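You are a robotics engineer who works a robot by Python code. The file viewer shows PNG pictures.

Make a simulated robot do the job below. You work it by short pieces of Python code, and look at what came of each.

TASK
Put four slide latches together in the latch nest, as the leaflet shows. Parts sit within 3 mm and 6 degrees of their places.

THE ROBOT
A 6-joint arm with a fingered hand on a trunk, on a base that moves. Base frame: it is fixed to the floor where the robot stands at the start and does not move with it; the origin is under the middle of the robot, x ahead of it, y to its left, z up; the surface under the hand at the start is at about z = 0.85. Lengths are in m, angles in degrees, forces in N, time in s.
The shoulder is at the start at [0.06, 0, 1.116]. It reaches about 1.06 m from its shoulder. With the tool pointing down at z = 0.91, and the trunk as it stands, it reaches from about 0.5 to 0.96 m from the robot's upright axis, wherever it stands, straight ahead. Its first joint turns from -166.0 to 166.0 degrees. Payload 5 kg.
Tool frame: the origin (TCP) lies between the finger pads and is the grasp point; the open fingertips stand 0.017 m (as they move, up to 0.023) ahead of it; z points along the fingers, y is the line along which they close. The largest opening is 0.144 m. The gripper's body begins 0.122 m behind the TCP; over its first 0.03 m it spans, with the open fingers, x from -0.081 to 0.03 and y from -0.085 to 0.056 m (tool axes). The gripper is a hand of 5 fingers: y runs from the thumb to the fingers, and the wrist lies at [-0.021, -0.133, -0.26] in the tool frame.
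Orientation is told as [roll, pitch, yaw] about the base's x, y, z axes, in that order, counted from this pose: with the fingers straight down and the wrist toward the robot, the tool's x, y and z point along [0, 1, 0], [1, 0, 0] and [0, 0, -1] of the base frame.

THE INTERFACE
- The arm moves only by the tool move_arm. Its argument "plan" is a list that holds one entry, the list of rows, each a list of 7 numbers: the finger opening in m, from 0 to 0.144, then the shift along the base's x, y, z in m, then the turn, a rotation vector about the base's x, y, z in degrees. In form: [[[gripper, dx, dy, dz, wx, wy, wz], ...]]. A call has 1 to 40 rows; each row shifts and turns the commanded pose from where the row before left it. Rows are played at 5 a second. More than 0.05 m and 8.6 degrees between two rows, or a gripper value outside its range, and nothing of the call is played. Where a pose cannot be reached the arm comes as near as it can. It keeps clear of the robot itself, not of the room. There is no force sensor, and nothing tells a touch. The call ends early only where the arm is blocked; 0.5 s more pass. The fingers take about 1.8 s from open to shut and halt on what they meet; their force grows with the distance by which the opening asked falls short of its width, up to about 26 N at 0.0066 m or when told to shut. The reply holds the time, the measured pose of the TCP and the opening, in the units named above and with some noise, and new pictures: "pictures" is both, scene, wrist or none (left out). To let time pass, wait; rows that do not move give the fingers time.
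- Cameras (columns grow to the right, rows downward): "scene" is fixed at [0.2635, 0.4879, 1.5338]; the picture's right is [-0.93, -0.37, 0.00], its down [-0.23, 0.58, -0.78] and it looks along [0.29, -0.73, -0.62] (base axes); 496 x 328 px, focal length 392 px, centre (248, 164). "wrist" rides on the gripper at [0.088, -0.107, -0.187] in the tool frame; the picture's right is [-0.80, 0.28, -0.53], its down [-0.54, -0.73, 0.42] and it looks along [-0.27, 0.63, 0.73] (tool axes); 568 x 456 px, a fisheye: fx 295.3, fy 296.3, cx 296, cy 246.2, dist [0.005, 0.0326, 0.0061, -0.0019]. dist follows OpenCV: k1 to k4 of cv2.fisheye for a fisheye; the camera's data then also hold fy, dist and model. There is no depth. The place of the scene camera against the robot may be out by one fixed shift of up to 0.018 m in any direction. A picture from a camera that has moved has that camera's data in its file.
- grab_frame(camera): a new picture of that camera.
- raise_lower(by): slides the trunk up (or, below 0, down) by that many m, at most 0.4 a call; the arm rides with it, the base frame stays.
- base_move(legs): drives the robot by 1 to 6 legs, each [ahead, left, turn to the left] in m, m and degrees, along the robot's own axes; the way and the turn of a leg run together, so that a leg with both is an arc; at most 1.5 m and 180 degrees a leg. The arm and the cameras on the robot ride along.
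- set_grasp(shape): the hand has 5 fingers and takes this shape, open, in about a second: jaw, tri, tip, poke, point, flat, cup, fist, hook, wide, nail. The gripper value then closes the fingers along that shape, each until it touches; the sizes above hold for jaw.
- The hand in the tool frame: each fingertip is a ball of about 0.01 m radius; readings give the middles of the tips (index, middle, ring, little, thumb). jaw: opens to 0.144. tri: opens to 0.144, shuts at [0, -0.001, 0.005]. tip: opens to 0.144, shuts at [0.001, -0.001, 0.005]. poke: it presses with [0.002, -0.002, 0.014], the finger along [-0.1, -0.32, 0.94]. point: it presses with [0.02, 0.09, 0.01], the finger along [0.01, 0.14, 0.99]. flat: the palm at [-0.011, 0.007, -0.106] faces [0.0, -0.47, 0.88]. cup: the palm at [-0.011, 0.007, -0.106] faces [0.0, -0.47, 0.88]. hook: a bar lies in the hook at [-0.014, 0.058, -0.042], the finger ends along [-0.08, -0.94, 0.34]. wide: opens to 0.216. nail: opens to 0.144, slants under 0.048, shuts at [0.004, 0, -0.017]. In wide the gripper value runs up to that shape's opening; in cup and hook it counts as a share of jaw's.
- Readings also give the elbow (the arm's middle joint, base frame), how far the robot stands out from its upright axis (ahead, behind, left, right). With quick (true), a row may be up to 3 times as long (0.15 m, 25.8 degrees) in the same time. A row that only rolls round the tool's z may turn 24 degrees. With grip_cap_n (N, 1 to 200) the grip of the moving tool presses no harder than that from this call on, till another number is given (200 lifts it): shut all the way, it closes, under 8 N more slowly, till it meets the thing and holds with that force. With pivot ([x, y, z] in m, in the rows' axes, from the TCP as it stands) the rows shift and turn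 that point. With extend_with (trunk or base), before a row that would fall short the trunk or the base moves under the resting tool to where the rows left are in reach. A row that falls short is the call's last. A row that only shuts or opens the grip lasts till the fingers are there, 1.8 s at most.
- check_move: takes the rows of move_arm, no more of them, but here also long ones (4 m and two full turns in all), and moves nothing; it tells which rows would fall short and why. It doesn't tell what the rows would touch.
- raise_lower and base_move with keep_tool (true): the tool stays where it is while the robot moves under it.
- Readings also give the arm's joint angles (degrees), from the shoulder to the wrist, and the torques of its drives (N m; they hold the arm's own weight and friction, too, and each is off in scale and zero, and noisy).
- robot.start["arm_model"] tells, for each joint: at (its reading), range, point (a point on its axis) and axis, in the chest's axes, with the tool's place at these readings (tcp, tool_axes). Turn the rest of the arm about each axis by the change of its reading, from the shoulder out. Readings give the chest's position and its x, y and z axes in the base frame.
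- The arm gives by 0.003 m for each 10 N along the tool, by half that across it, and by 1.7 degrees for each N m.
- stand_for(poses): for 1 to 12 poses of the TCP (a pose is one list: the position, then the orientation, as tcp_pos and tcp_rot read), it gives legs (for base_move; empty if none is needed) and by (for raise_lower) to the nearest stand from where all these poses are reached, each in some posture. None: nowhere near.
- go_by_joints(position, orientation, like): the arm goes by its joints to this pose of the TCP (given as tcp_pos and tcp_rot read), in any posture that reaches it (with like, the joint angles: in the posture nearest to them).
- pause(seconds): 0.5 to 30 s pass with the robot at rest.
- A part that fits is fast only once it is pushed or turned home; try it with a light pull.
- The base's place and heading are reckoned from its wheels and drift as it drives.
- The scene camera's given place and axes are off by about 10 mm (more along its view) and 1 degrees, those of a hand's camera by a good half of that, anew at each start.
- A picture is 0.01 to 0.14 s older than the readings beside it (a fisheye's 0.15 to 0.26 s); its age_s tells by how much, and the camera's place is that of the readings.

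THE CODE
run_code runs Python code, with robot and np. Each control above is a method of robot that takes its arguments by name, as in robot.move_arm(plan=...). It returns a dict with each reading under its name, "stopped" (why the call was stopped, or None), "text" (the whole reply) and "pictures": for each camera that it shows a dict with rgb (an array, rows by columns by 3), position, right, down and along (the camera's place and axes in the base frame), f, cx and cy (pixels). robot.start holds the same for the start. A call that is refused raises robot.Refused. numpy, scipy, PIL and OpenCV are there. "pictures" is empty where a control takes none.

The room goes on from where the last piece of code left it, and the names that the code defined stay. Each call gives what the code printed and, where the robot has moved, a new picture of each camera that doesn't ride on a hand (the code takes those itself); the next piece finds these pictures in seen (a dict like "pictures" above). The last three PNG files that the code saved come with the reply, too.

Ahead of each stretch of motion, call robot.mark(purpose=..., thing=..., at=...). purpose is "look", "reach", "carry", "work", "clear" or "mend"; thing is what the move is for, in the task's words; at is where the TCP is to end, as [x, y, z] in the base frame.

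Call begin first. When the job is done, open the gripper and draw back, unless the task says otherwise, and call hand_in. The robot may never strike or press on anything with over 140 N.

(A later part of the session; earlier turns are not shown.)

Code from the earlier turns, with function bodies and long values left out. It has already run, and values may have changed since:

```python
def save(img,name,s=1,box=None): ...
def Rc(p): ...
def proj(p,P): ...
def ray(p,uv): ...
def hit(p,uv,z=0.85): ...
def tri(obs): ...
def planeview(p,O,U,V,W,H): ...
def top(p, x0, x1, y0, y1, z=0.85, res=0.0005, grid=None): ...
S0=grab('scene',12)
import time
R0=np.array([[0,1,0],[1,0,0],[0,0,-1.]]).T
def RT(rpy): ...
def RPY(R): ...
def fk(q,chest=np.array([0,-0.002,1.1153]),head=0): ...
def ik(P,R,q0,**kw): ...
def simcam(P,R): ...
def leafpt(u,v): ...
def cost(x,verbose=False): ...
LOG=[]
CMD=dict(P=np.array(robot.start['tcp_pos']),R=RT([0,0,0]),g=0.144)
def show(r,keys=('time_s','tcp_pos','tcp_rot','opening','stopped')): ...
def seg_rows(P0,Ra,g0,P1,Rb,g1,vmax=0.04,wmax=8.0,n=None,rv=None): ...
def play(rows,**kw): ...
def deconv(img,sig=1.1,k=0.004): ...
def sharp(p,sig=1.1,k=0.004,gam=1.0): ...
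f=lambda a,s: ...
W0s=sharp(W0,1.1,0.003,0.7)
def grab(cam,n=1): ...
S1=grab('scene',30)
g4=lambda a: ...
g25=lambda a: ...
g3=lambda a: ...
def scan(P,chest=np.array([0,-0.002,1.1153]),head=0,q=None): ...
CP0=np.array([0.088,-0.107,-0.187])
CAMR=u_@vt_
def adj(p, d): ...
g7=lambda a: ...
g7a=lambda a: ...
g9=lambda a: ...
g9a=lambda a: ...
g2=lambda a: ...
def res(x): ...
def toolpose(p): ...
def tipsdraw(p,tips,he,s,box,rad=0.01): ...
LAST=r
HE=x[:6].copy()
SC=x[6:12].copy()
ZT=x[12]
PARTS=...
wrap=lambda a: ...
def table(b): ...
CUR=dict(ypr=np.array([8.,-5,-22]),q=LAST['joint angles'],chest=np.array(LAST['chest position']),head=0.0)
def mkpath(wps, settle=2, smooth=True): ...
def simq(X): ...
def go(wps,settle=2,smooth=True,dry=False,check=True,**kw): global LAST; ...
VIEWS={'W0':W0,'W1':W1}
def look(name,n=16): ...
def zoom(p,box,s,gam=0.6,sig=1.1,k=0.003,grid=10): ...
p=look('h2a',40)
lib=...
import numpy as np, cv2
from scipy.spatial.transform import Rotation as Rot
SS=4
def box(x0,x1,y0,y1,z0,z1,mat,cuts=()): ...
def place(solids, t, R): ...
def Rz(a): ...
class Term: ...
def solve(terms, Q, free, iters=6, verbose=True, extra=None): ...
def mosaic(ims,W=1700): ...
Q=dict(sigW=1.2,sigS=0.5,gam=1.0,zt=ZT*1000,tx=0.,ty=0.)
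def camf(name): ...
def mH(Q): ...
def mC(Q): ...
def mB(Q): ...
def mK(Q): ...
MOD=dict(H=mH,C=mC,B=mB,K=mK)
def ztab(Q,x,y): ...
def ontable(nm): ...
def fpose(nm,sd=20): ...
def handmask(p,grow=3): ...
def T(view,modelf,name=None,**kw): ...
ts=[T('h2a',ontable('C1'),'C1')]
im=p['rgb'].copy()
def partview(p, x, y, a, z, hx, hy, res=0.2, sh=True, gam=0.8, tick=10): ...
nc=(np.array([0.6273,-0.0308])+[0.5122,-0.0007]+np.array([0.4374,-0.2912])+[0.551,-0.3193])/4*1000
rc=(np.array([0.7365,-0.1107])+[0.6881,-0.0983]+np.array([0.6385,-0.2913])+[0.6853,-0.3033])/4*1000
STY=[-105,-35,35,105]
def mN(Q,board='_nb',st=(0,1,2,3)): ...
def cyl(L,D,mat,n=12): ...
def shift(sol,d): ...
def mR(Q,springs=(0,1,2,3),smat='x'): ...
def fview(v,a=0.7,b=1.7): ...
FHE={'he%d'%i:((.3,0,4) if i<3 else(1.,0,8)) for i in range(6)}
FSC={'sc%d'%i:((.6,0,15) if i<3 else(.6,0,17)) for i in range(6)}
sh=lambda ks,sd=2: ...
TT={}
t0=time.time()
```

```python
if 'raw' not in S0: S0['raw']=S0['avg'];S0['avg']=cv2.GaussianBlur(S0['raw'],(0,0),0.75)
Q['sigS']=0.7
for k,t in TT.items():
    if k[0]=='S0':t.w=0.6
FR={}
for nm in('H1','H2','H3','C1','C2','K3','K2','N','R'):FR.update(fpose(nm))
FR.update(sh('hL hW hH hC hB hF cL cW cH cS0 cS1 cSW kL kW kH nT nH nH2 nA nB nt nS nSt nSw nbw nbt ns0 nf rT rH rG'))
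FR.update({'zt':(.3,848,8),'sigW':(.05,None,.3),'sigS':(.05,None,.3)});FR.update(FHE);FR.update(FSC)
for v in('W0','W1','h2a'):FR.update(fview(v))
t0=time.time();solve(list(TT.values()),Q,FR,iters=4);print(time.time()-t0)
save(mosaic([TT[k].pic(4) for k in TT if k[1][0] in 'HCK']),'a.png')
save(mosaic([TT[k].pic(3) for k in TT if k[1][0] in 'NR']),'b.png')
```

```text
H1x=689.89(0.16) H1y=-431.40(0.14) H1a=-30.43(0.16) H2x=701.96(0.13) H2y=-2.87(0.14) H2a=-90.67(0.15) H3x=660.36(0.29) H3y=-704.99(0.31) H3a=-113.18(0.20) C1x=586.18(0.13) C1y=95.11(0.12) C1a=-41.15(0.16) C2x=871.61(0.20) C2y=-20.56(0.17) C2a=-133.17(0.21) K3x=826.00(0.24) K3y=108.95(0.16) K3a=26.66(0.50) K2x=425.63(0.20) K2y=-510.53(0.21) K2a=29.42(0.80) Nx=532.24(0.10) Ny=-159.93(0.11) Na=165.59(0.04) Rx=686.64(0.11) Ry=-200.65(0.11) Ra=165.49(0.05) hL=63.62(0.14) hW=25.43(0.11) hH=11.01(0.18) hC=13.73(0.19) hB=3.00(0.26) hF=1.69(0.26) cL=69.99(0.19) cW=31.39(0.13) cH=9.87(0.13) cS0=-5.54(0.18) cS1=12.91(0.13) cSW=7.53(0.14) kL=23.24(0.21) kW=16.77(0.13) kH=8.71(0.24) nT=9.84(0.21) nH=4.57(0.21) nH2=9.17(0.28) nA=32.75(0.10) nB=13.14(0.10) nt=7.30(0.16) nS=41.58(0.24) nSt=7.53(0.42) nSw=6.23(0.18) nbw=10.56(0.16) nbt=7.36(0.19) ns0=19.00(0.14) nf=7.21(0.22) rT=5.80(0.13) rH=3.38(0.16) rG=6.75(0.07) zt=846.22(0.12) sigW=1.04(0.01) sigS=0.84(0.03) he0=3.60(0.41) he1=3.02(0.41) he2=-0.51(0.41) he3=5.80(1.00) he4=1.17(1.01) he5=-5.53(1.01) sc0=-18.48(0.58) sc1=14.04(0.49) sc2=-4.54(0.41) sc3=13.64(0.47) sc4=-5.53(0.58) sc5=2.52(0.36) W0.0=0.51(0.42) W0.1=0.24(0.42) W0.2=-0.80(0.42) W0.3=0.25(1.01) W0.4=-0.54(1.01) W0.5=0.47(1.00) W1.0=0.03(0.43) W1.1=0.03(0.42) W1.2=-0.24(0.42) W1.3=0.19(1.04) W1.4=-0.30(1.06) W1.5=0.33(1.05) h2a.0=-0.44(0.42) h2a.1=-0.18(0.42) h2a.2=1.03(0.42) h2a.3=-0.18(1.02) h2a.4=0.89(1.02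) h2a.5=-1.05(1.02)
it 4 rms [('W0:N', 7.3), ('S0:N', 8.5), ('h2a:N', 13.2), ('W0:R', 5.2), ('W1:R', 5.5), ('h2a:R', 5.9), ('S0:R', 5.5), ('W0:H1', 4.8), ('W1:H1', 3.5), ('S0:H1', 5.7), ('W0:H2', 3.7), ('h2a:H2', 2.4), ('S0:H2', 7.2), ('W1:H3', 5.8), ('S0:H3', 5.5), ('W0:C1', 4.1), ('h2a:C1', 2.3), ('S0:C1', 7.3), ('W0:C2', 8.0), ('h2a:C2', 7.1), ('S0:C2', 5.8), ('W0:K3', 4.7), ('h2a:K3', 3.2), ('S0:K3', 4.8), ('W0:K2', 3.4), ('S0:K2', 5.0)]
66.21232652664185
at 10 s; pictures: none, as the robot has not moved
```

View /workdir/runs/start0/a.png

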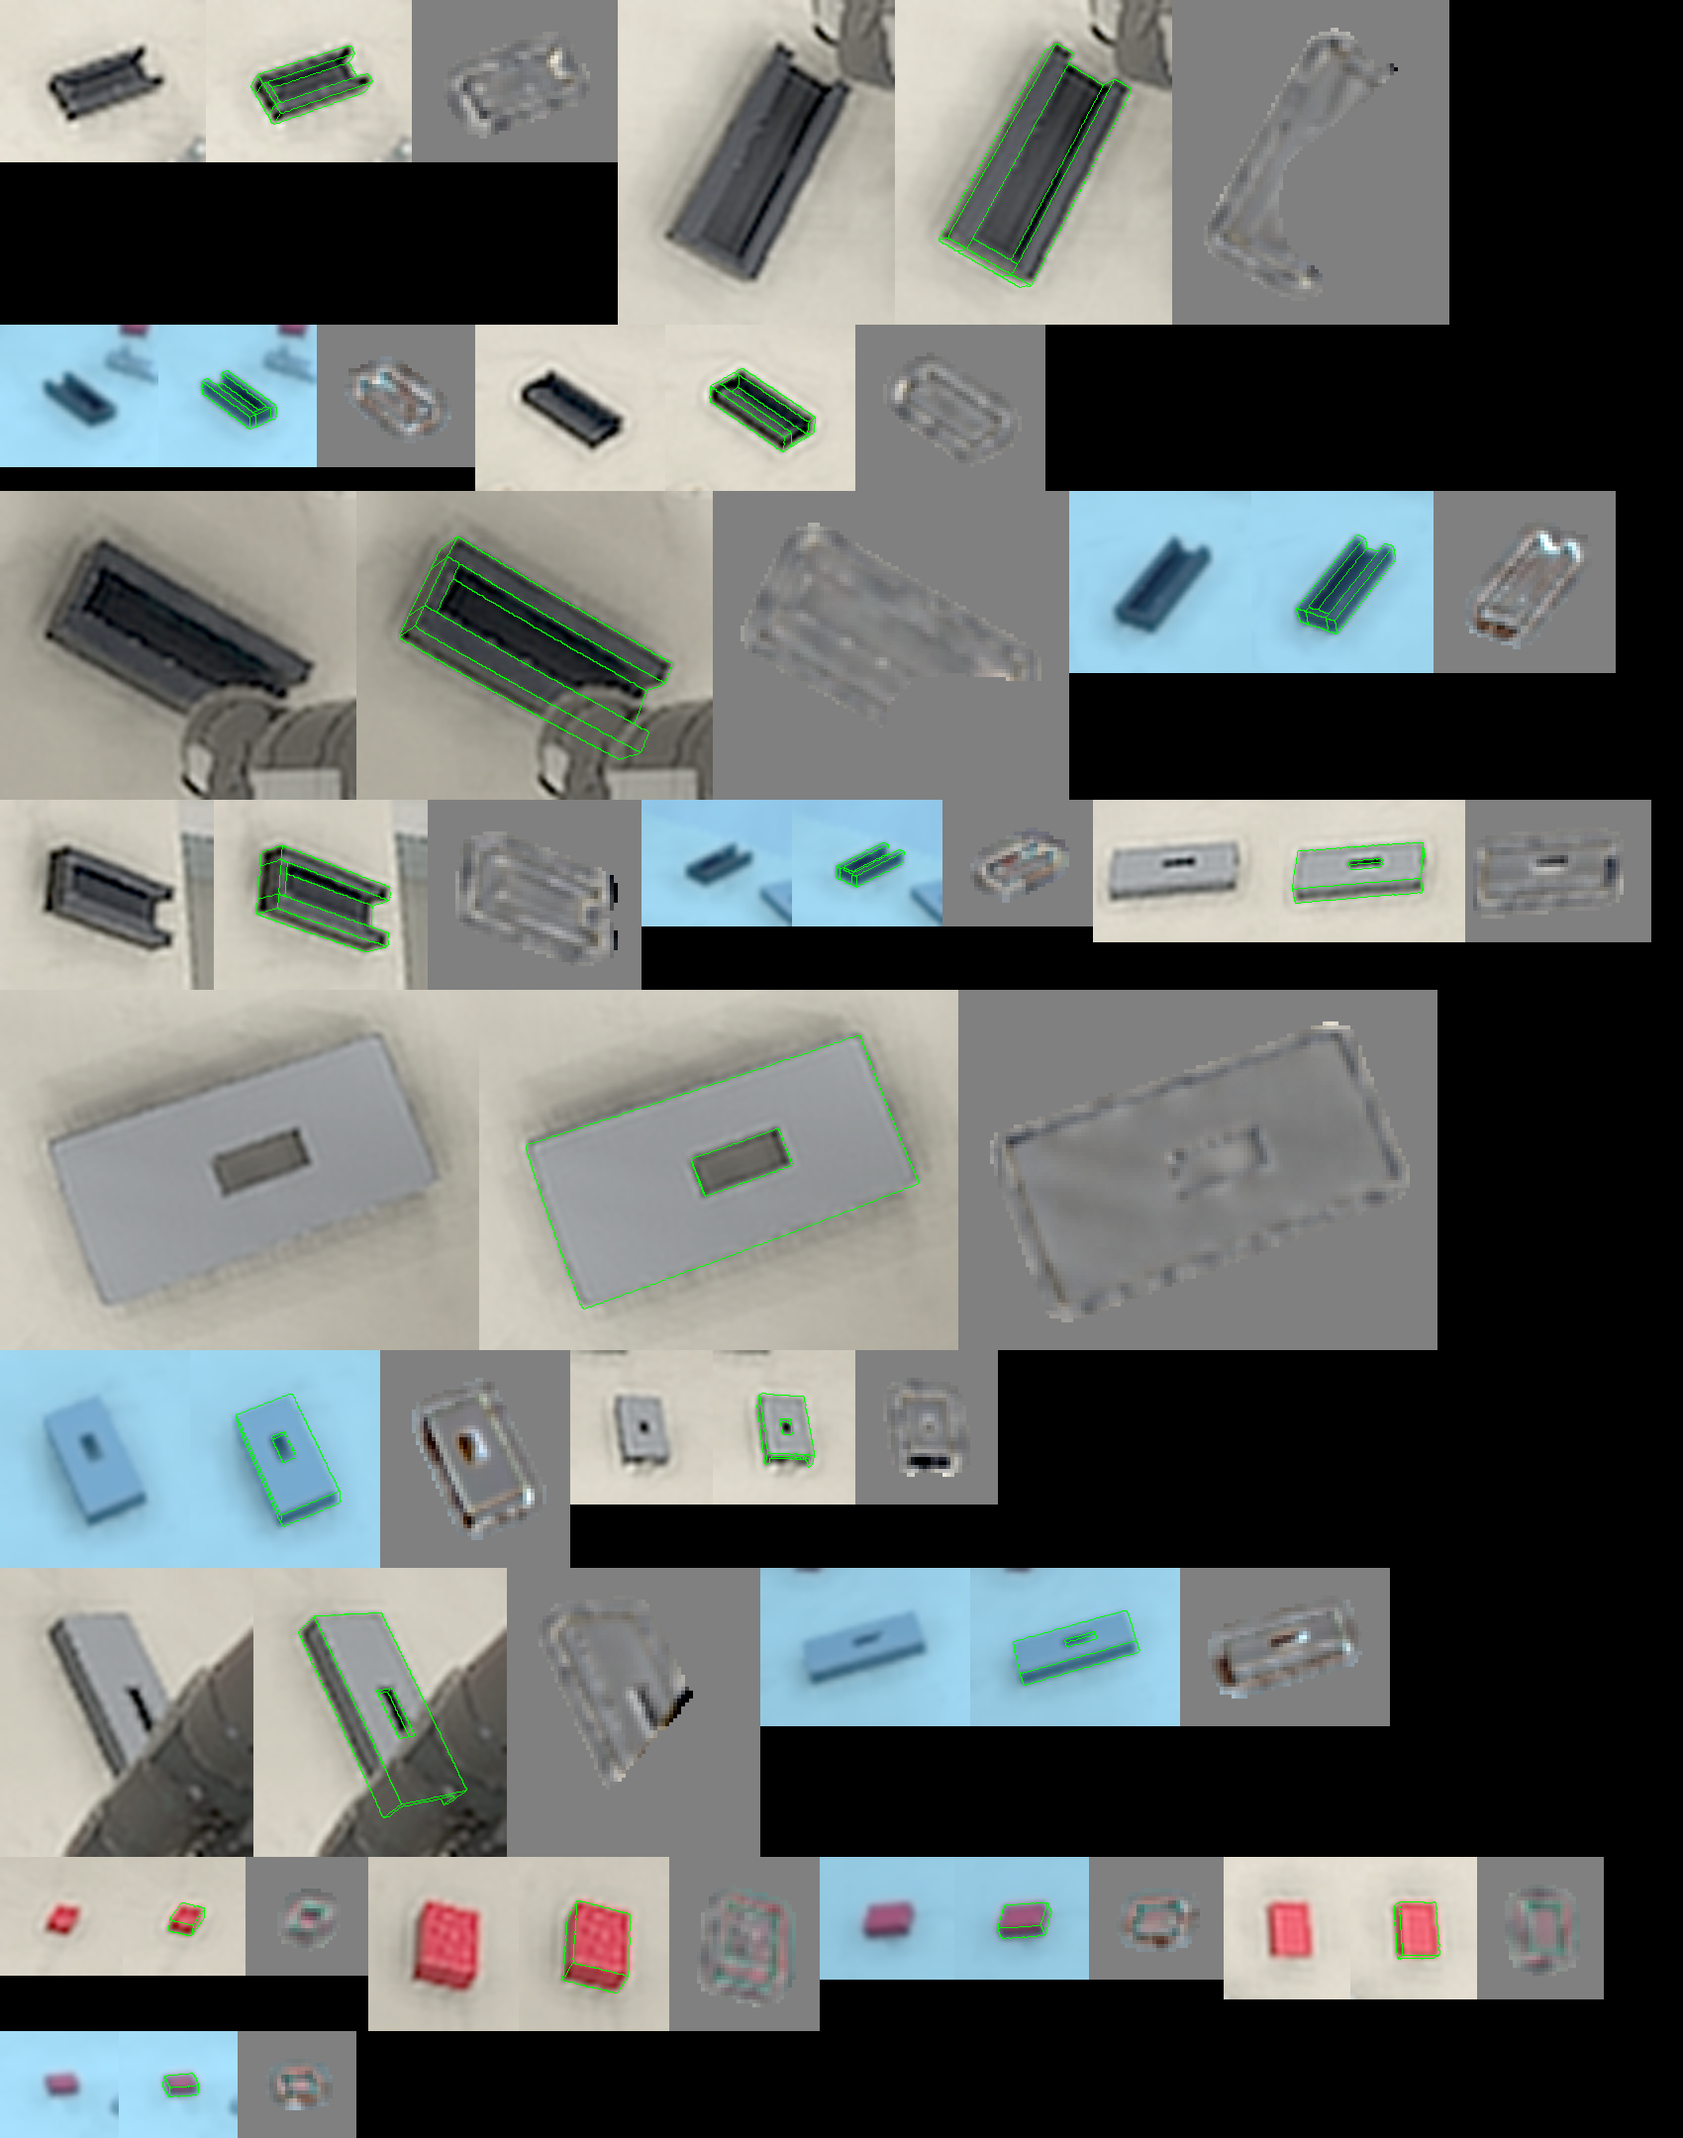

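View /workdir/runs/start0/b.png

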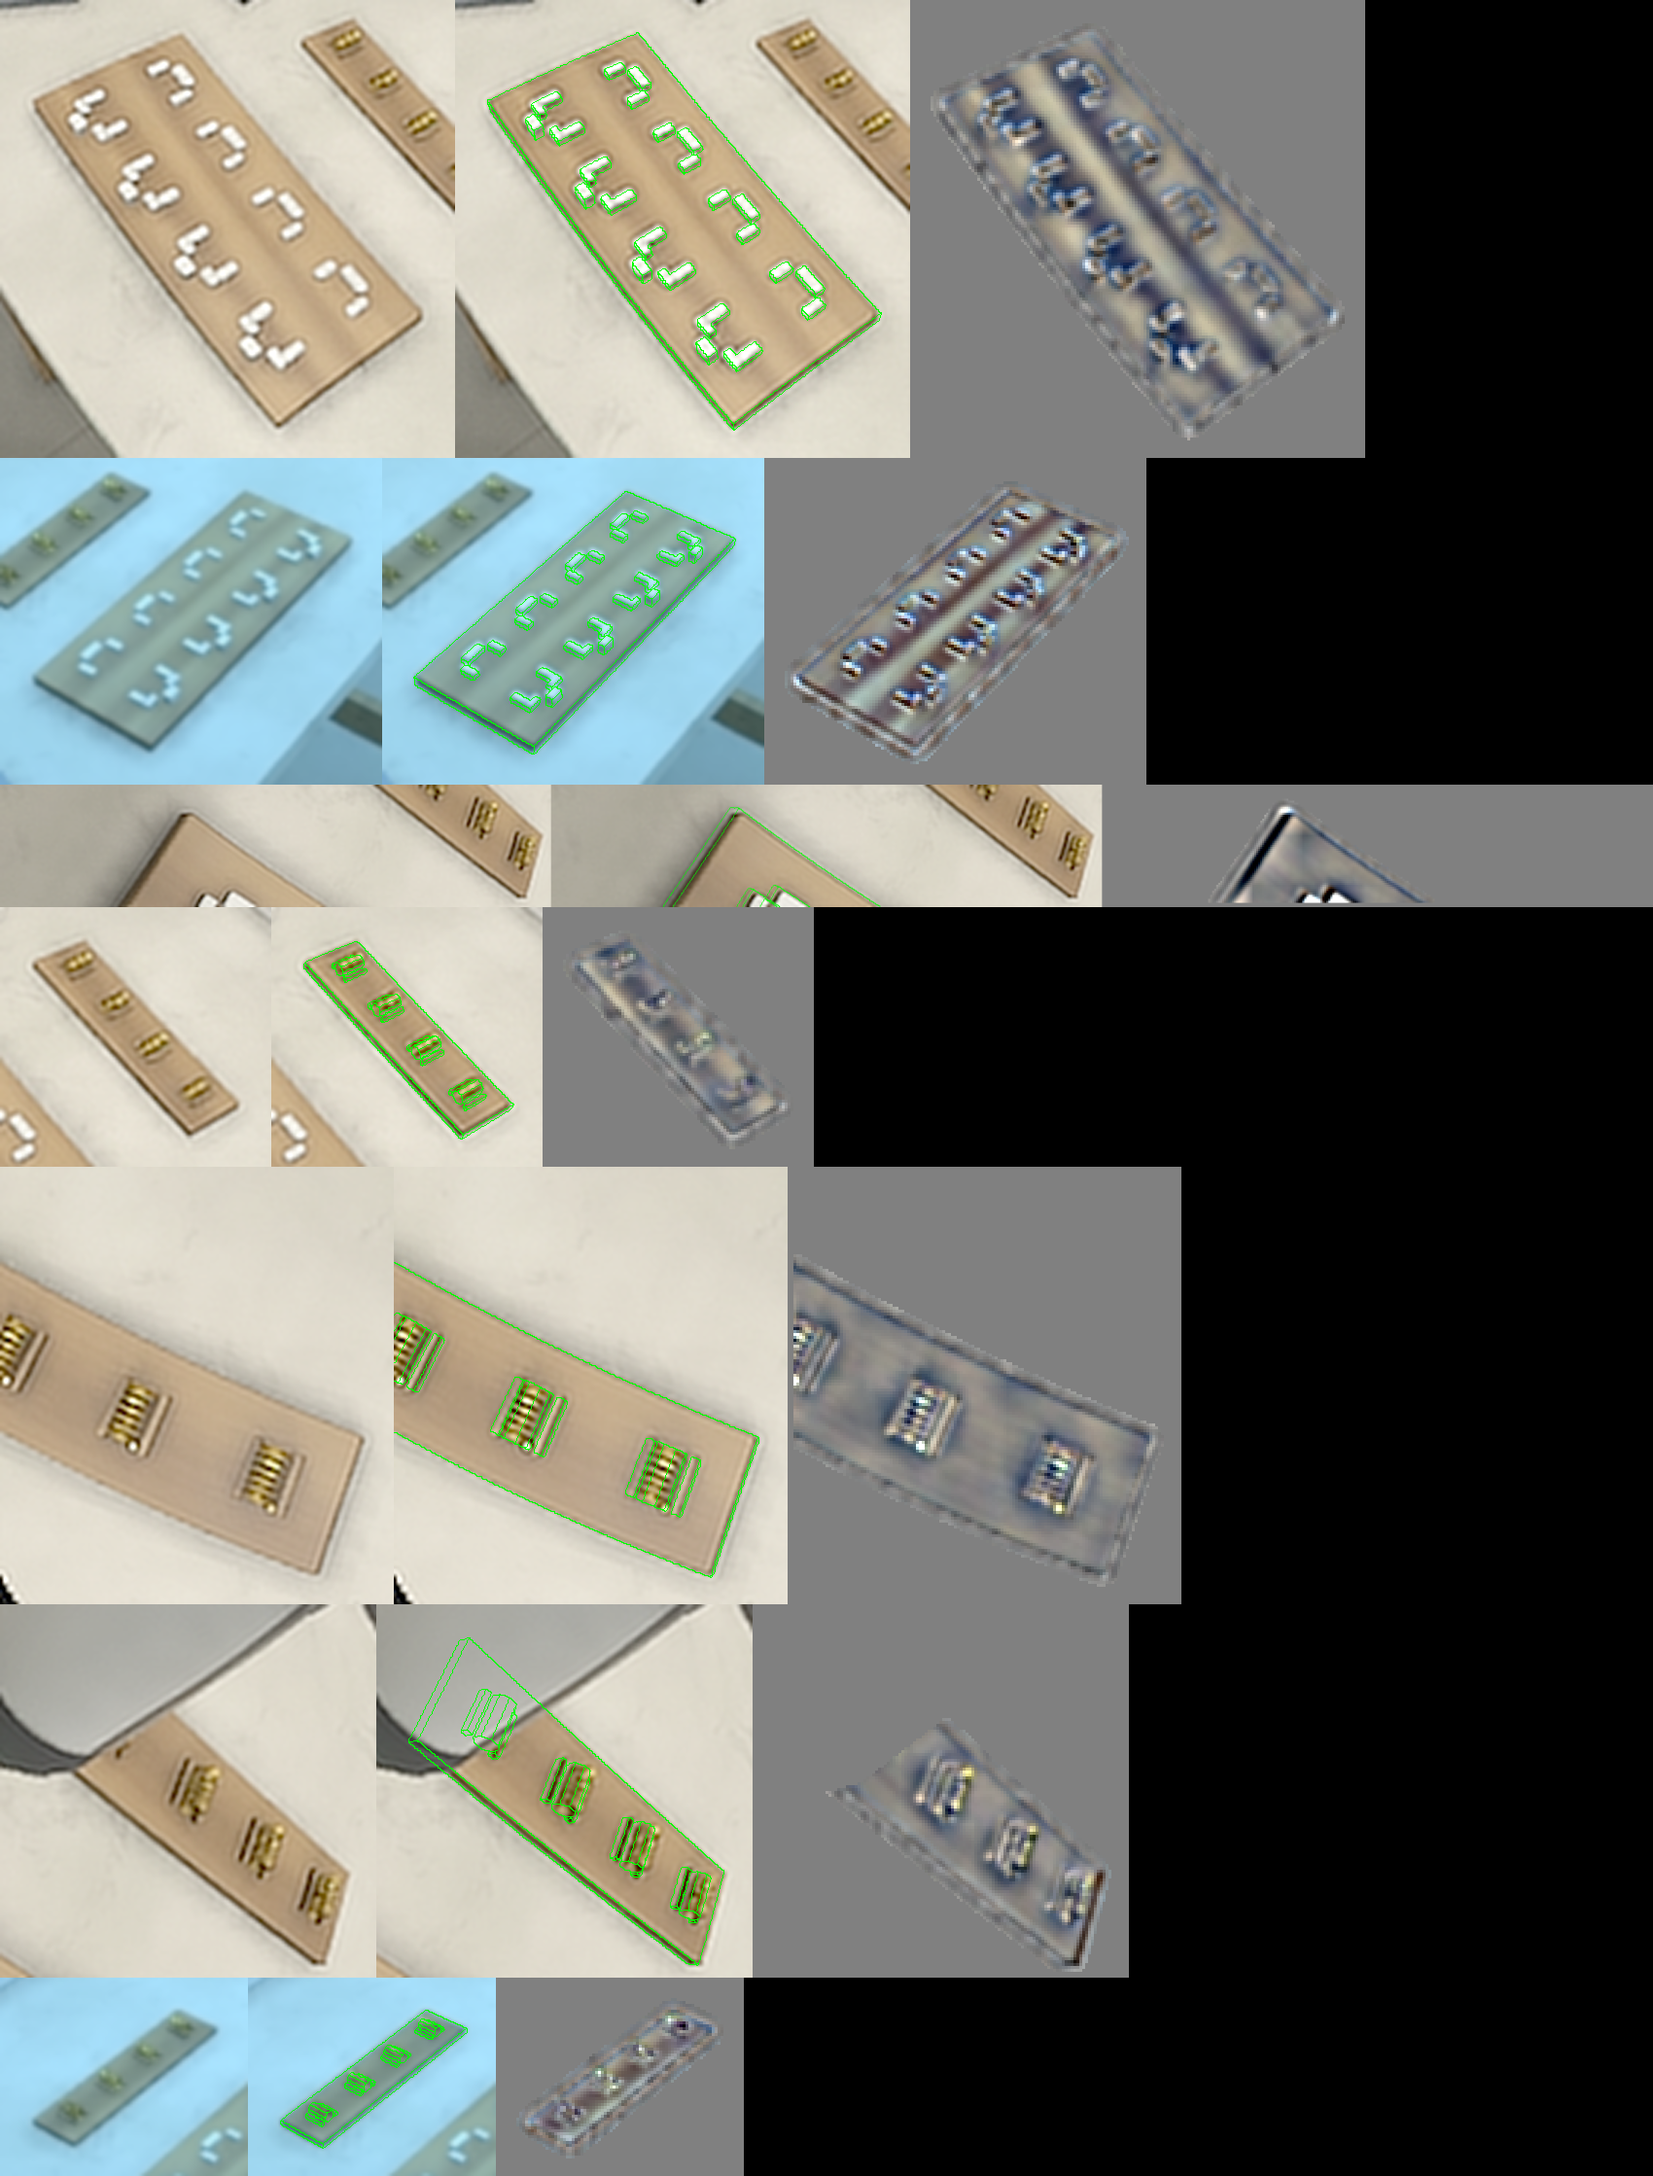

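```python
Q.update(nL=300.,nW=120.,nP=70.,rL=200.,rW=50.,rP=50.)
def mN(Q,board='_nb',st=(0,1,2,3)):
    T_,H,A,B,t=[Q[k] for k in('nT','nH','nA','nB','nt')];s0=Q['ns0']
    o=[box(-Q['nW']/2,Q['nW']/2,-Q['nL']/2,Q['nL']/2,0,T_,board)]
    for i in st:
        y=(i-1.5)*Q['nP']
        o+=[box(-A-Q['nbt'],-A,y-Q['nbw'],y+Q['nbw'],T_,T_+H,'w'),box(Q['nS'],Q['nS']+Q['nSt'],y-Q['nSw'],y+Q['nSw'],T_,T_+Q['nH2'],'w2')]
        for sg in(1,-1):
            a,b=sorted([y+sg*B,y+sg*(B+t)]);c,d=sorted([y+sg*Q['nf'],y+sg*(B+t)])
            o+=[box(-A,-s0,a,b,T_,T_+H,'w'),box(s0-1,A,a,b,T_,T_+H,'w'),box(A,A+5,c,d,T_,T_+H,'w')]
    return o
def mR(Q,springs=(0,1,2,3),smat='x',board='r'):
    o=[box(-Q['rW']/2,Q['rW']/2,-Q['rL']/2,Q['rL']/2,0,Q['rT'],board)]
    for i in range(4):
        y=(i-1.5)*Q['rP'];g=Q['rG'];o+=[box(-10,10,y+g,y+g+3,Q['rT'],Q['rT']+Q['rH'],'rr'),box(-10,10,y-g-3,y-g,Q['rT'],Q['rT']+Q['rH'],'rr')]
        if i in springs:o+=shift([cyl(Q['sL'],Q['sD'],smat,8)],(0,y,Q['rT']))
    return o
FR.update(sh('nL nW rL rW',3));FR.update(sh('nP rP',1))
t0=time.time();solve(list(TT.values()),Q,FR,iters=7);print(time.time()-t0)
for gam in(1,1.5,2.2):
    Q['gam']=gam;o=[]
    for k in[('h2a','H2'),('W1','H1'),('h2a','K3')]:
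        q=dict(Q);solve([TT[k]],q,{**fpose(k[1]),**sh('hL hW hC kL kW'),'sigW':(.05,None,.3)},iters=5,verbose=False);t=TT[k];o.append((round(t.rms/t.I[t.W].std(),4),round(q['hL'],1),round(q['hW'],1),round(q['sigW'],2)))
    print(gam,o)
Q['gam']=1.
```

```text
H1x=689.89(0.14) H1y=-430.72(0.13) H1a=-30.39(0.14) H2x=701.81(0.11) H2y=-2.21(0.12) H2a=-90.72(0.14) H3x=660.40(0.23) H3y=-702.82(0.30) H3a=-113.28(0.19) C1x=586.40(0.11) C1y=95.50(0.10) C1a=-41.10(0.13) C2x=871.24(0.18) C2y=-19.90(0.14) C2a=-132.93(0.20) K3x=825.40(0.22) K3y=109.27(0.14) K3a=26.58(0.43) K2x=425.66(0.20) K2y=-509.93(0.18) K2a=29.54(0.76) Nx=531.49(0.09) Ny=-160.02(0.09) Na=165.61(0.03) Rx=686.46(0.10) Ry=-200.04(0.10) Ra=165.48(0.04) hL=63.07(0.13) hW=25.37(0.10) hH=10.91(0.16) hC=13.74(0.17) hB=2.77(0.28) hF=1.38(0.23) cL=69.88(0.14) cW=31.43(0.12) cH=9.82(0.11) cS0=-5.25(0.16) cS1=12.92(0.12) cSW=7.47(0.13) kL=23.13(0.18) kW=16.68(0.13) kH=8.74(0.23) nT=10.53(0.16) nH=5.26(0.17) nH2=9.58(0.23) nA=32.63(0.08) nB=13.30(0.09) nt=6.92(0.13) nS=41.40(0.21) nSt=7.98(0.31) nSw=6.17(0.15) nbw=10.10(0.10) nbt=7.34(0.12) ns0=18.93(0.13) nf=7.56(0.19) rT=5.85(0.13) rH=2.67(0.19) rG=6.81(0.07) zt=846.28(0.10) sigW=1.02(0.01) sigS=0.73(0.02) he0=3.33(0.41) he1=3.22(0.41) he2=-0.10(0.41) he3=5.36(1.00) he4=2.40(1.00) he5=-6.11(1.00) sc0=-16.37(0.39) sc1=13.96(0.39) sc2=-3.45(0.34) sc3=13.72(0.38) sc4=-3.59(0.39) sc5=2.80(0.30) W0.0=0.49(0.41) W0.1=0.20(0.42) W0.2=-0.96(0.41) W0.3=0.02(1.00) W0.4=-1.10(1.00) W0.5=0.77(1.00) W1.0=0.33(0.43) W1.1=0.10(0.42) W1.2=-0.40(0.42) W1.3=0.79(1.03) W1.4=1.02(1.04) W1.5=-0.14(1.04) h2a.0=-0.73(0.42) h2a.1=-0.19(0.41) h2a.2=1.36(0.41) h2a.3=-0.57(1.01) h2a.4=0.18(1.01) h2a.5=-0.90(1.01) nL=298.73(0.17) nW=118.91(0.16) rL=199.45(0.16) rW=50.15(0.10) nP=69.89(0.04) rP=50.10(0.06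)
it 7 rms [('W0:N', 7.3), ('S0:N', 6.6), ('h2a:N', 4.4), ('W0:R', 4.7), ('W1:R', 5.5), ('h2a:R', 5.1), ('S0:R', 5.6), ('W0:H1', 3.8), ('W1:H1', 3.3), ('S0:H1', 4.6), ('W0:H2', 3.0), ('h2a:H2', 2.6), ('S0:H2', 3.7), ('W1:H3', 5.7), ('S0:H3', 4.8), ('W0:C1', 3.6), ('h2a:C1', 2.3), ('S0:C1', 3.8), ('W0:C2', 7.4), ('h2a:C2', 7.0), ('S0:C2', 5.0), ('W0:K3', 3.4), ('h2a:K3', 3.3), ('S0:K3', 4.5), ('W0:K2', 3.4), ('S0:K2', 4.5)]
109.1653938293457
1 [(np.float64(0.0795), np.float64(63.3), np.float64(25.5), np.float64(1.0)), (np.float64(0.0731), np.float64(63.2), np.float64(26.0), np.float64(1.04)), (np.float64(0.061), np.float64(63.1), np.float64(25.4), np.float64(1.14))]
1.5 [(np.float64(0.0772), np.float64(63.6), np.float64(25.8), np.float64(1.07)), (np.float64(0.0789), np.float64(63.5), np.float64(26.4), np.float64(1.11)), (np.float64(0.0658), np.float64(63.1), np.float64(25.4), np.float64(1.18))]
2.2 [(np.float64(0.0855), np.float64(64.0), np.float64(26.3), np.float64(1.12)), (np.float64(0.0911), np.float64(64.0), np.float64(26.8), np.float64(1.19)), (np.float64(0.0795), np.float64(63.1), np.float64(25.4), np.float64(1.24))]
at 10 s; pictures: none, as the robot has not moved
```

```python
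Q['gam']=1.3;Q['hL']=63.6;Q['hW']=25.7
def est(v):
    P,R=toolpose(adj(VIEWS[v],np.array([Q.get(v+'.%d'%i,0) for i in range(6)])*1e-3));return P,R
def cmdfor(v,P,rpy):
    # command that brings the tool, as judged from view v, to P, rpy
    Pe,Re=est(v);c,cr=VIEWS[v]['cmd'];d=wrap(RPY(Re)-cr)
    return np.array(P)-(Pe-c),np.array(rpy,float)-d
print(est('h2a')[0],RPY(est('h2a')[1]))
P,rp=cmdfor('h2a',[Q['H2x']*1e-3+0.0004,Q['H2y']*1e-3,Q['zt']*1e-3+0.0155],[0,0,Q['H2a']+90]);print(P,rp)
robot.mark(purpose='reach',thing='housing',at=[float(v) for v in P])
go([(P+[0,0,0.012],rp,0.042,0.02),(P,rp,None,0.006)],settle=3)
print(LAST['joint torques'],LOG[-2]['joint torques'])
p=look('h2b',20)
t=T('h2b',ontable('H2'),'H2');t2=T('h2b',ontable('C1'),'C1');t3=T('h2b',ontable('K3'),'K3')
solve([t,t2,t3],Q,fview('h2b',1.2,2),iters=10);print(est('h2b')[0],RPY(est('h2b')[1]))
save(zoom(p,(225,255,345,375),8,0.6),'a.png');save(mosaic([t.pic(4)]),'b.png')
```

```text
[7.02070172e-01 8.18247068e-04 9.15252408e-01] [-0.07612028 -0.07356799  0.02768435]
[ 0.70213559 -0.00302912  0.86152589] [ 0.07612028  0.07356799 -0.74790115]
rows 10 err 0.0 max step [0. 1. 0. 0. 2. 2. 2.] min [  3.  24.   0. 109.   6.   5. -20.] max [  3.  30.   0. 109.  16.  12. -14.]
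Traceback (most recent call last):
  File "code22", line 12, in <module>
    go([(P+[0,0,0.012],rp,0.042,0.02),(P,rp,None,0.006)],settle=3)
    ~~^^^^^^^^^^^^^^^^^^^^^^^^^^^^^^^^^^^^^^^^^^^^^^^^^^^^^^^^^^^^
  File "code15", line 31, in go
    raise RuntimeError('path not clean')
RuntimeError: path not clean
at 10 s; pictures: none, as the robot has not moved
```

```python
def go(wps,settle=2,smooth=True,dry=False,check=True,**kw):
    global LAST
    rows,X=mkpath(wps,settle,smooth)
    if check or dry:
        Qj,e=simq(X);dq=np.abs(np.diff(Qj,axis=0)).max(0)
        if dry or e>0.001 or dq.max()>24:
            print('rows',len(rows),'err',round(e,4),'max step',np.round(dq),'min',np.round(Qj.min(0)),'max',np.round(Qj.max(0)),'end',np.round(Qj[-1]))
            if dry: return
            raise RuntimeError('path not clean')
    r=play(rows,**kw);LAST=r;CUR['ypr']=X[-1,3:].copy();CUR['q']=r['joint angles'];CUR['chest']=np.array(r['chest position']);CUR['head']=r['robot x, y, heading'][2]
    print('t',r['time_s'],'cmd',np.round(CMD['P'],4),'tcp',r['tcp_pos'],r['tcp_rot'],'open',r['opening'],'tips',r['fingertips'][0],r['fingertips'][4],'tq',r['joint torques'],r['stopped'])
    return r
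print(LAST['joint torques'])
go([(P+[0,0,0.012],rp,0.042,0.02),(P,rp,None,0.006)],settle=3)
p=look('h2b',20)
t=T('h2b',ontable('H2'),'H2');t2=T('h2b',ontable('C1'),'C1');t3=T('h2b',ontable('K3'),'K3')
solve([t,t2,t3],Q,fview('h2b',1.2,2),iters=10);print(est('h2b')[0],RPY(est('h2b')[1]))
save(zoom(p,(225,255,345,375),8,0.6),'a.png');save(mosaic([t.pic(4)]),'b.png')
```

```text
[-0.83, -29.54, 0.13, -17.88, 0.29, -1.48, -0.45]
t 12.2 cmd [ 0.7021 -0.003   0.8615] tcp [0.7041, -0.0017, 0.868] [0.0, 0.1, -0.9] open 0.0394 tips [-0.0002, 0.0313, 0.0052] [0.0001, -0.0317, 0.0051] tq [-1.52, -23.27, 0.18, -13.95, 0.06, -1.02, -0.64] None
h2b tool by camera [ 0.7028 -0.0015  0.8682] [ 0.02  0.14 -0.97]
h2b.0=0.41(0.09) h2b.1=-0.59(0.06) h2b.2=0.91(0.07) h2b.3=-1.26(0.25) h2b.4=0.34(0.32) h2b.5=0.60(0.29)
it 10 rms [('h2b:H2', 2.2), ('h2b:C1', 2.1), ('h2b:K3', 3.5)]
[ 0.70417228 -0.00160952  0.86804804] [ 0.0375844   0.10377057 -0.90157446]
at 12 s; pictures: scene, a.png, b.png
```

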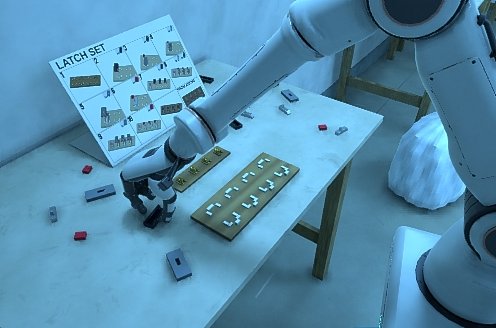

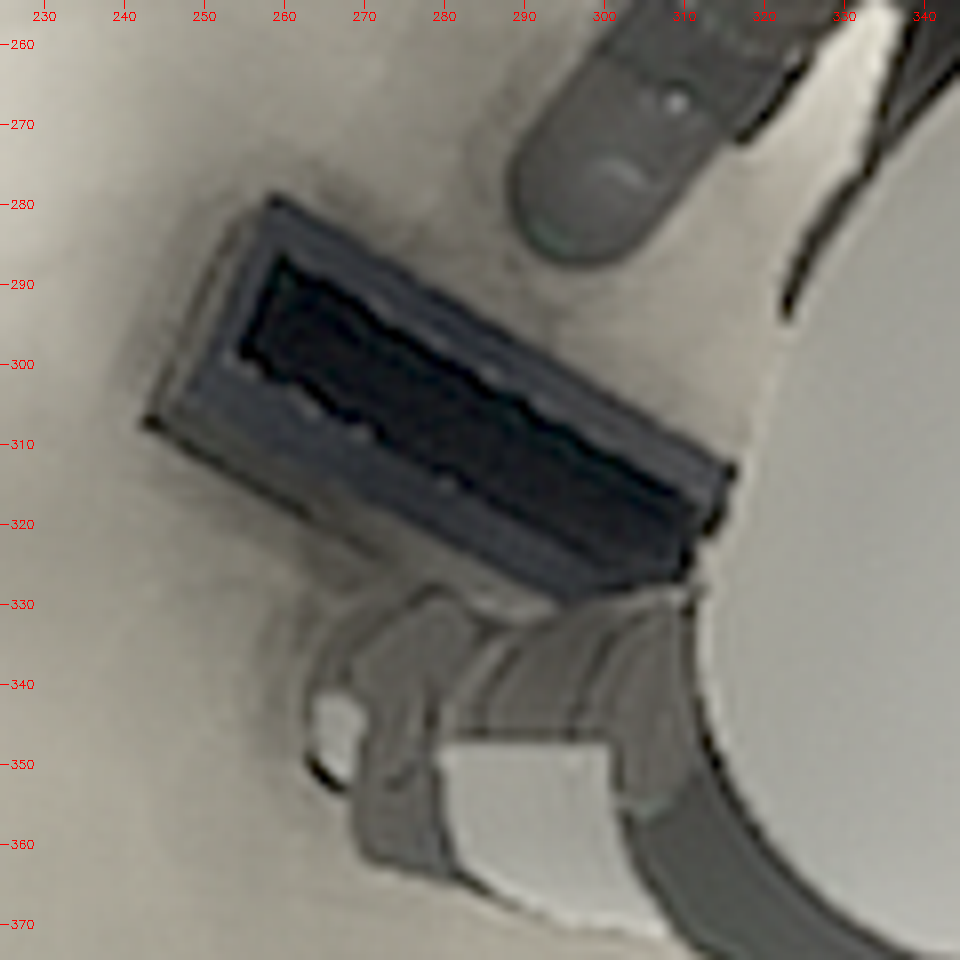

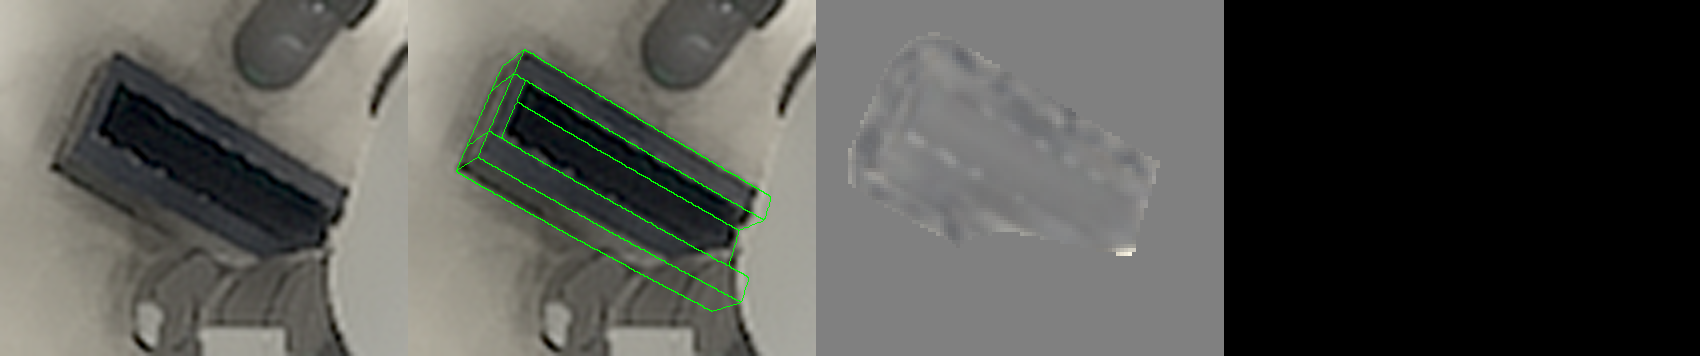

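```python
for nm in('H2','C1','K3'):TT['h2b',nm]=T('h2b',ontable(nm),nm,margin=4)
FR.update(fview('h2b'))
Qold=dict(Q)
# move the camera back along its line of sight to the fingertips so that the table comes out at 853
d=CAMR@(np.array([0,0,0.02])-CP0);d/=np.linalg.norm(d);k=6.7/(CAMR.T@d)[2];dd=-k*d;print(k,dd,CAMR.T@dd)
for i in range(3):Q['he%d'%i]+=dd[i]
dw=RT([0,0,0])@CAMR.T@dd
Q['zt']+=dw[2]
for nm in list(PARTS)+['N','R']:Q[nm+'x']+=dw[0];Q[nm+'y']+=dw[1]
ds=Rc(S0)@dw
for i in range(3):Q['sc%d'%i]+=ds[i]
F2={k:v for k,v in FR.items() if k[0] in 'HCKNRW' or k[:2] in('he','sc','h2','zt')}
F2['zt']=(.3,853,.3)
for i in range(3):F2['he%d'%i]=(.3,0,8)
solve(list(TT.values()),Q,F2,iters=3)
print(est('h2b')[0])
p=VIEWS['h2b'];hn=np.array([Q['he%d'%i] for i in range(6)])*1e-3;ho=np.array([Qold['he%d'%i] for i in range(6)])*1e-3
save(np.hstack([tipsdraw(sharp(p,1.1,.003,.6),[p['read']['fingertips'][j] for j in(0,4)],[(ho,(0,0,255)),(hn,(255,0,0))],5,(230,180,370,440)),tipsdraw(W0s,robot.start['fingertips'],[(ho,(0,0,255)),(hn,(255,0,0))],5,(230,180,370,440))]),'a.png',0.8)
```

```text
8.062084614803457 [ 0.33477112 -1.8703125  -7.83498997] [ 2.84830918 -3.46328502 -6.7       ]
H1x=686.46(0.12) H1y=-427.68(0.12) H1a=-30.46(0.14) H2x=698.32(0.09) H2y=0.72(0.10) H2a=-90.81(0.12) H3x=656.81(0.22) H3y=-700.06(0.26) H3a=-113.17(0.19) C1x=582.92(0.07) C1y=98.36(0.07) C1a=-40.97(0.09) C2x=867.56(0.16) C2y=-16.78(0.13) C2a=-132.97(0.19) K3x=821.72(0.14) K3y=112.11(0.12) K3a=27.01(0.32) K2x=422.41(0.19) K2y=-507.02(0.18) K2a=29.45(0.85) Nx=528.05(0.07) Ny=-157.18(0.07) Na=165.62(0.03) Rx=683.03(0.09) Ry=-197.01(0.10) Ra=165.48(0.04) zt=853.09(0.06) he0=3.75(0.36) he1=1.32(0.36) he2=-7.70(0.36) he3=4.97(0.87) he4=2.14(0.87) he5=-5.84(0.87) sc0=-14.01(0.38) sc1=11.07(0.40) sc2=-10.48(0.29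) sc3=13.77(0.39) sc4=-3.35(0.38) sc5=2.90(0.28) W0.0=0.37(0.36) W0.1=0.50(0.36) W0.2=-0.94(0.36) W0.3=-0.41(0.88) W0.4=-0.79(0.87) W0.5=0.42(0.87) W1.0=0.29(0.38) W1.1=0.33(0.38) W1.2=-1.01(0.37) W1.3=1.17(0.94) W1.4=0.24(0.94) W1.5=-0.59(0.94) h2a.0=-0.81(0.36) h2a.1=-0.26(0.36) h2a.2=1.30(0.36) h2a.3=0.07(0.88) h2a.4=0.69(0.88) h2a.5=-0.81(0.88) h2b.0=0.18(0.36) h2b.1=-0.55(0.36) h2b.2=0.60(0.36) h2b.3=-0.60(0.89) h2b.4=-0.05(0.88) h2b.5=0.72(0.89)
it 3 rms [('W0:N', 7.9), ('S0:N', 6.9), ('h2a:N', 4.6), ('W0:R', 4.8), ('W1:R', 5.6), ('h2a:R', 5.0), ('S0:R', 5.5), ('W0:H1', 3.7), ('W1:H1', 3.1), ('S0:H1', 4.6), ('W0:H2', 3.2), ('h2a:H2', 1.9), ('S0:H2', 3.8), ('W1:H3', 6.0), ('S0:H3', 4.7), ('W0:C1', 3.6), ('h2a:C1', 2.3), ('S0:C1', 3.9), ('W0:C2', 8.2), ('h2a:C2', 7.0), ('S0:C2', 5.4), ('W0:K3', 3.6), ('h2a:K3', 3.5), ('S0:K3', 5.2), ('W0:K2', 4.1), ('S0:K2', 5.8), ('h2b:H2', 2.2), ('h2b:C1', 2.1), ('h2b:K3', 3.3)]
[ 0.70378833 -0.00150747  0.86815406]
at 12 s; pictures: a.png
```

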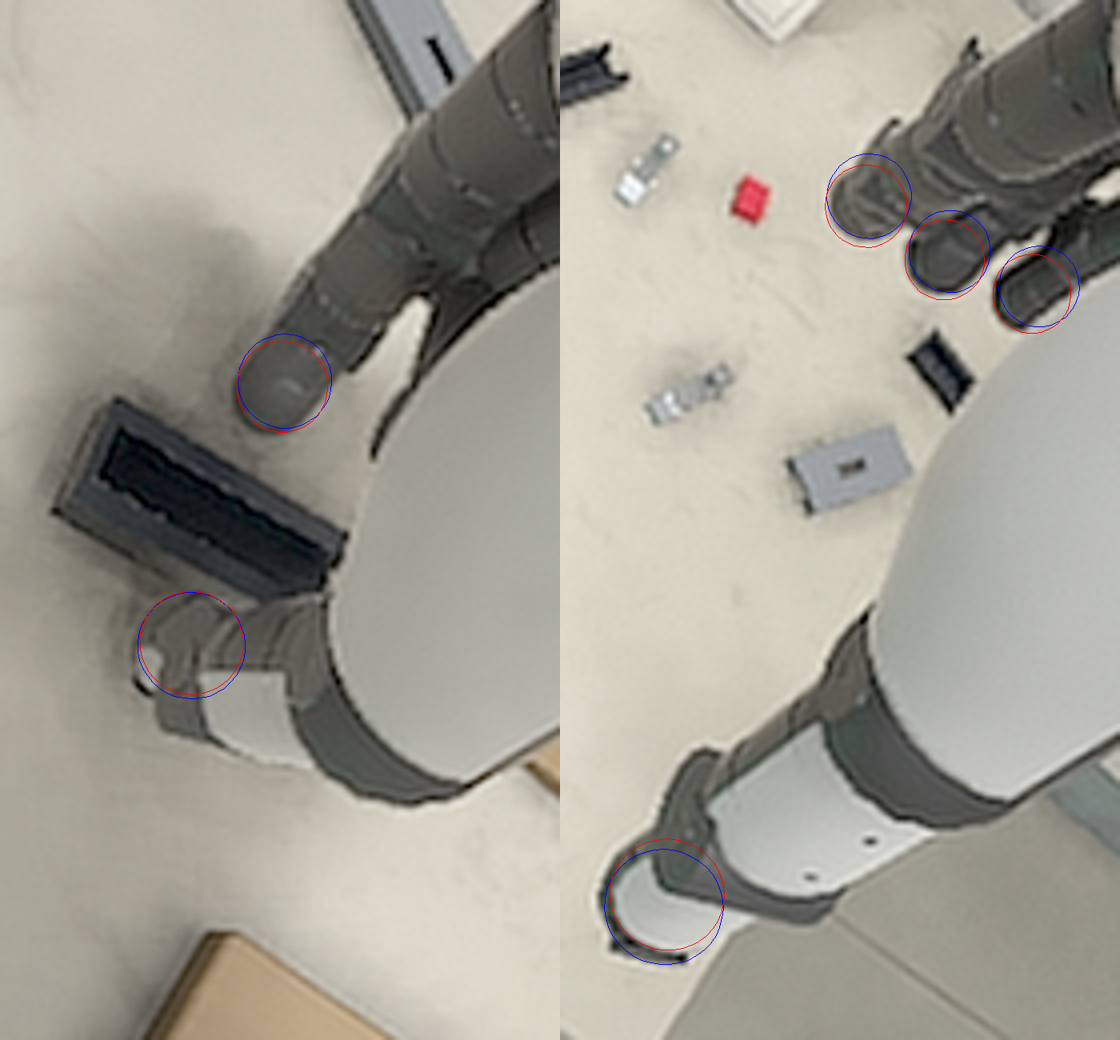

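```python
robot.mark(purpose='reach',thing='housing',at=[0.6998,-0.001,0.869])
go([((0.6998,-0.0012,0.8688),CUR['ypr'],None,0.008)],settle=1,smooth=False)
def grip(g,cap=None,n=1):
    global LAST
    kw={} if cap is None else dict(grip_cap_n=cap)
    r=play([[g,0,0,0,0,0,0]]*n,**kw);LAST=r
    print('t',r['time_s'],'tcp',r['tcp_pos'],r['tcp_rot'],'open',r['opening'],'tips',r['fingertips'][0],r['fingertips'][4],'tq',r['joint torques']);return r
grip(0.0,12,2)
p=look('h2c',20)
t=T('h2c',ontable('H2'),'H2');t2=T('h2c',ontable('C1'),'C1');t3=T('h2c',ontable('K3'),'K3')
solve([t2,t3],Q,fview('h2c',1.2,2),iters=8);print(est('h2c')[0],RPY(est('h2c')[1]))
q=dict(Q);solve([t],q,fpose('H2'),iters=12)
save(zoom(p,(225,255,345,375),8,0.6),'a.png');save(mosaic([t.pic(4)],1300),'b.png')
```

```text
t 13.1 cmd [ 0.6998 -0.0012  0.8688] tcp [0.701, 0.0005, 0.8699] [-0.1, 0.2, -0.9] open 0.0444 tips [0.0, 0.0315, 0.0057] [0.0, -0.0318, 0.0047] tq [-1.15, -30.65, -0.24, -17.23, 0.07, -1.53, -0.45] None
t 15.0 tcp [0.7009, 0.0006, 0.8703] [-0.1, 0.2, -0.9] open 0.0215 tips [0.0006, 0.0197, 0.0051] [0.0006, -0.0221, 0.0041] tq [-1.73, -29.17, -0.49, -17.34, 0.36, -1.41, -0.54]
h2c tool by camera [ 7.009e-01 -2.000e-04  8.725e-01] [-0.07  0.17 -0.9 ]
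h2c.0=-0.68(0.08) h2c.1=0.03(0.06) h2c.2=1.04(0.07) h2c.3=1.74(0.28) h2c.4=0.07(0.29) h2c.5=-0.11(0.28)
it 8 rms [('h2c:C1', 2.2), ('h2c:K3', 3.5)]
[ 7.01041303e-01 -1.16927761e-04  8.71237465e-01] [-0.08866846  0.24778691 -0.95833618]
H2x=697.77(0.12) H2y=0.71(0.16) H2a=-89.83(0.25)
it 4 rms [('h2c:H2', 4.8)]
at 15 s; pictures: scene, a.png, b.png
```

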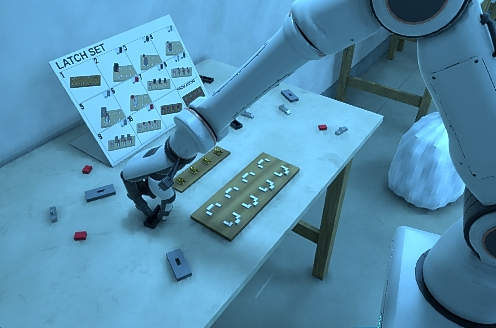

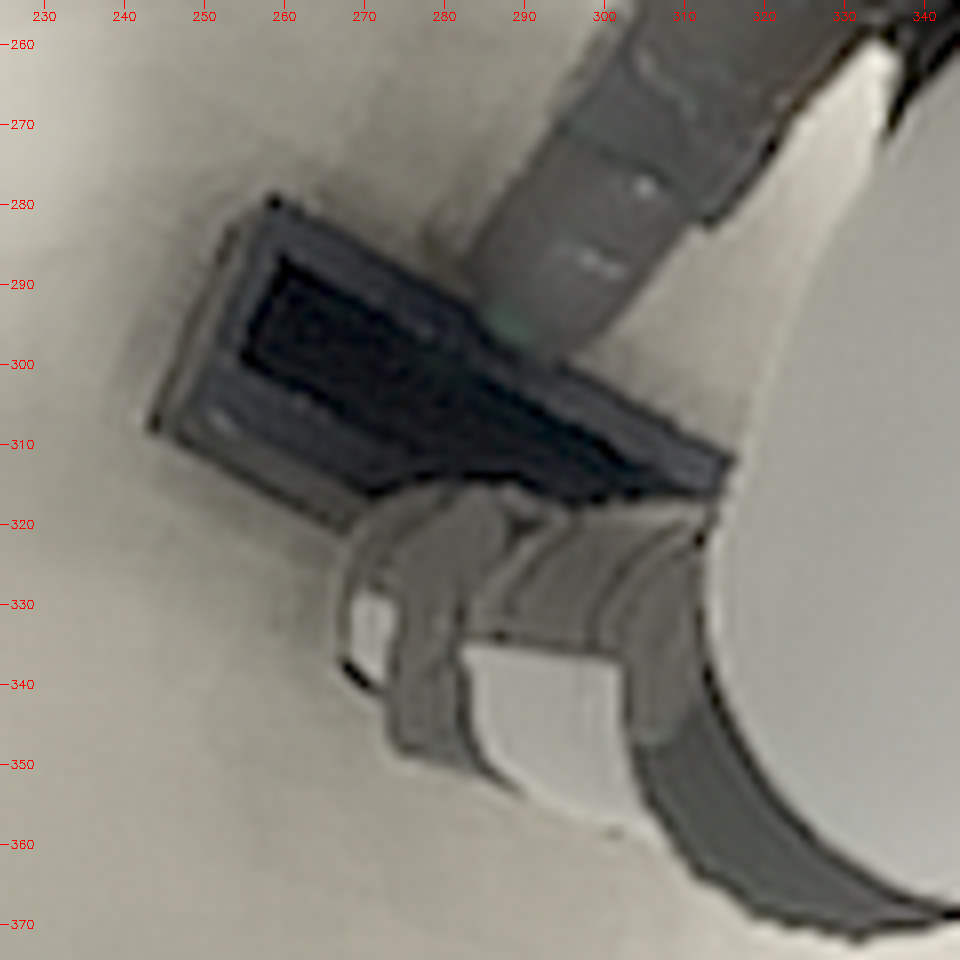

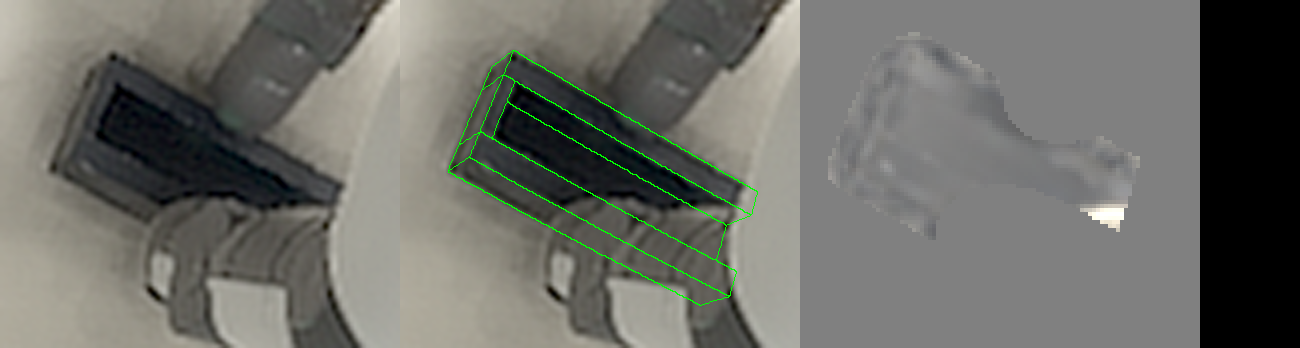

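```python
Q['H2x'],Q['H2y'],Q['H2a']=q['H2x'],q['H2y'],q['H2a']
def sethand(nm,v,t,a):
    # pose of the part (mm in the world, heading) -> hand parameters, in the level tool frame
    P,R=est(v);F=R@R0.T;d=F.T@(np.array(t)*1e-3-P)*1e3;e=Rot.from_matrix(F.T@Rz(a)).as_euler('xyz',degrees=True)
    for k,x in zip('xyzrpa',[*d,*e]):Q[nm+'h'+k]=float(x)
def handpose(Q,nm,P,R):
    F=R@R0.T;return P+F@np.array([Q[nm+'hx'],Q[nm+'hy'],Q[nm+'hz']])*1e-3,F@Rot.from_euler('xyz',[Q[nm+'hr'],Q[nm+'hp'],Q[nm+'ha']],degrees=True).as_matrix()
def inhand(nm,v,mod=None):
    def f(Q):
        P,R=toolpose(adj(VIEWS[v],np.array([Q[v+'.%d'%i] for i in range(6)])*1e-3));return place((mod or MOD[nm[0]])(Q),*handpose(Q,nm,P,R))
    return f
def fhand(nm,z=0.5,tilt=2): return {nm+'hx':(.3,None,5),nm+'hy':(.3,None,5),nm+'hz':(.3,None,z),nm+'ha':(.7,None,8),nm+'hr':(1.5,None,tilt),nm+'hp':(.7,None,tilt)}
sethand('H2','h2c',[Q['H2x'],Q['H2y'],Q['zt']],Q['H2a']);print({k:round(Q['H2h'+k],2) for k in 'xyzrpa'})
robot.mark(purpose='carry',thing='housing',at=[0.554,-0.056,0.88])
go([(CMD['P']+[0,0,0.008],CUR['ypr'],None,0.008),(CMD['P']+[-0.005,-0.003,0.04],CUR['ypr']+[0,0,-6],None,0.016)],settle=2)
p=look('h2d',20)
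t=T('h2d',inhand('H2','h2d'),'H2');solve([t],Q,fhand('H2'),iters=12)
save(zoom(p,(225,255,345,375),8,0.6),'a.png');save(mosaic([t.pic(4)],1300),'b.png')
```

```text
{'x': -3.2, 'y': 0.8, 'z': -18.16, 'r': 0.25, 'p': 0.08, 'a': -88.87}
t 17.1 cmd [ 0.6948 -0.0042  0.9088] tcp [0.6953, -0.0036, 0.9091] [0.1, 0.1, -6.7] open 0.0 tips [0.0028, 0.006, 0.006] [-0.0002, -0.0086, 0.0045] tq [-1.81, -29.04, -0.27, -18.09, 0.12, -1.44, -0.46] None
h2d tool by camera [ 0.6952 -0.0039  0.91  ] [ 0.16  0.12 -6.59]
H2hx=-3.13(0.49) H2hy=-0.87(0.54) H2hz=-18.34(0.47) H2ha=-92.97(1.17) H2hr=-0.12(1.39) H2hp=-2.09(1.57)
it 12 rms [('h2d:H2', 3.7)]
at 17 s; pictures: scene, a.png, b.png
```

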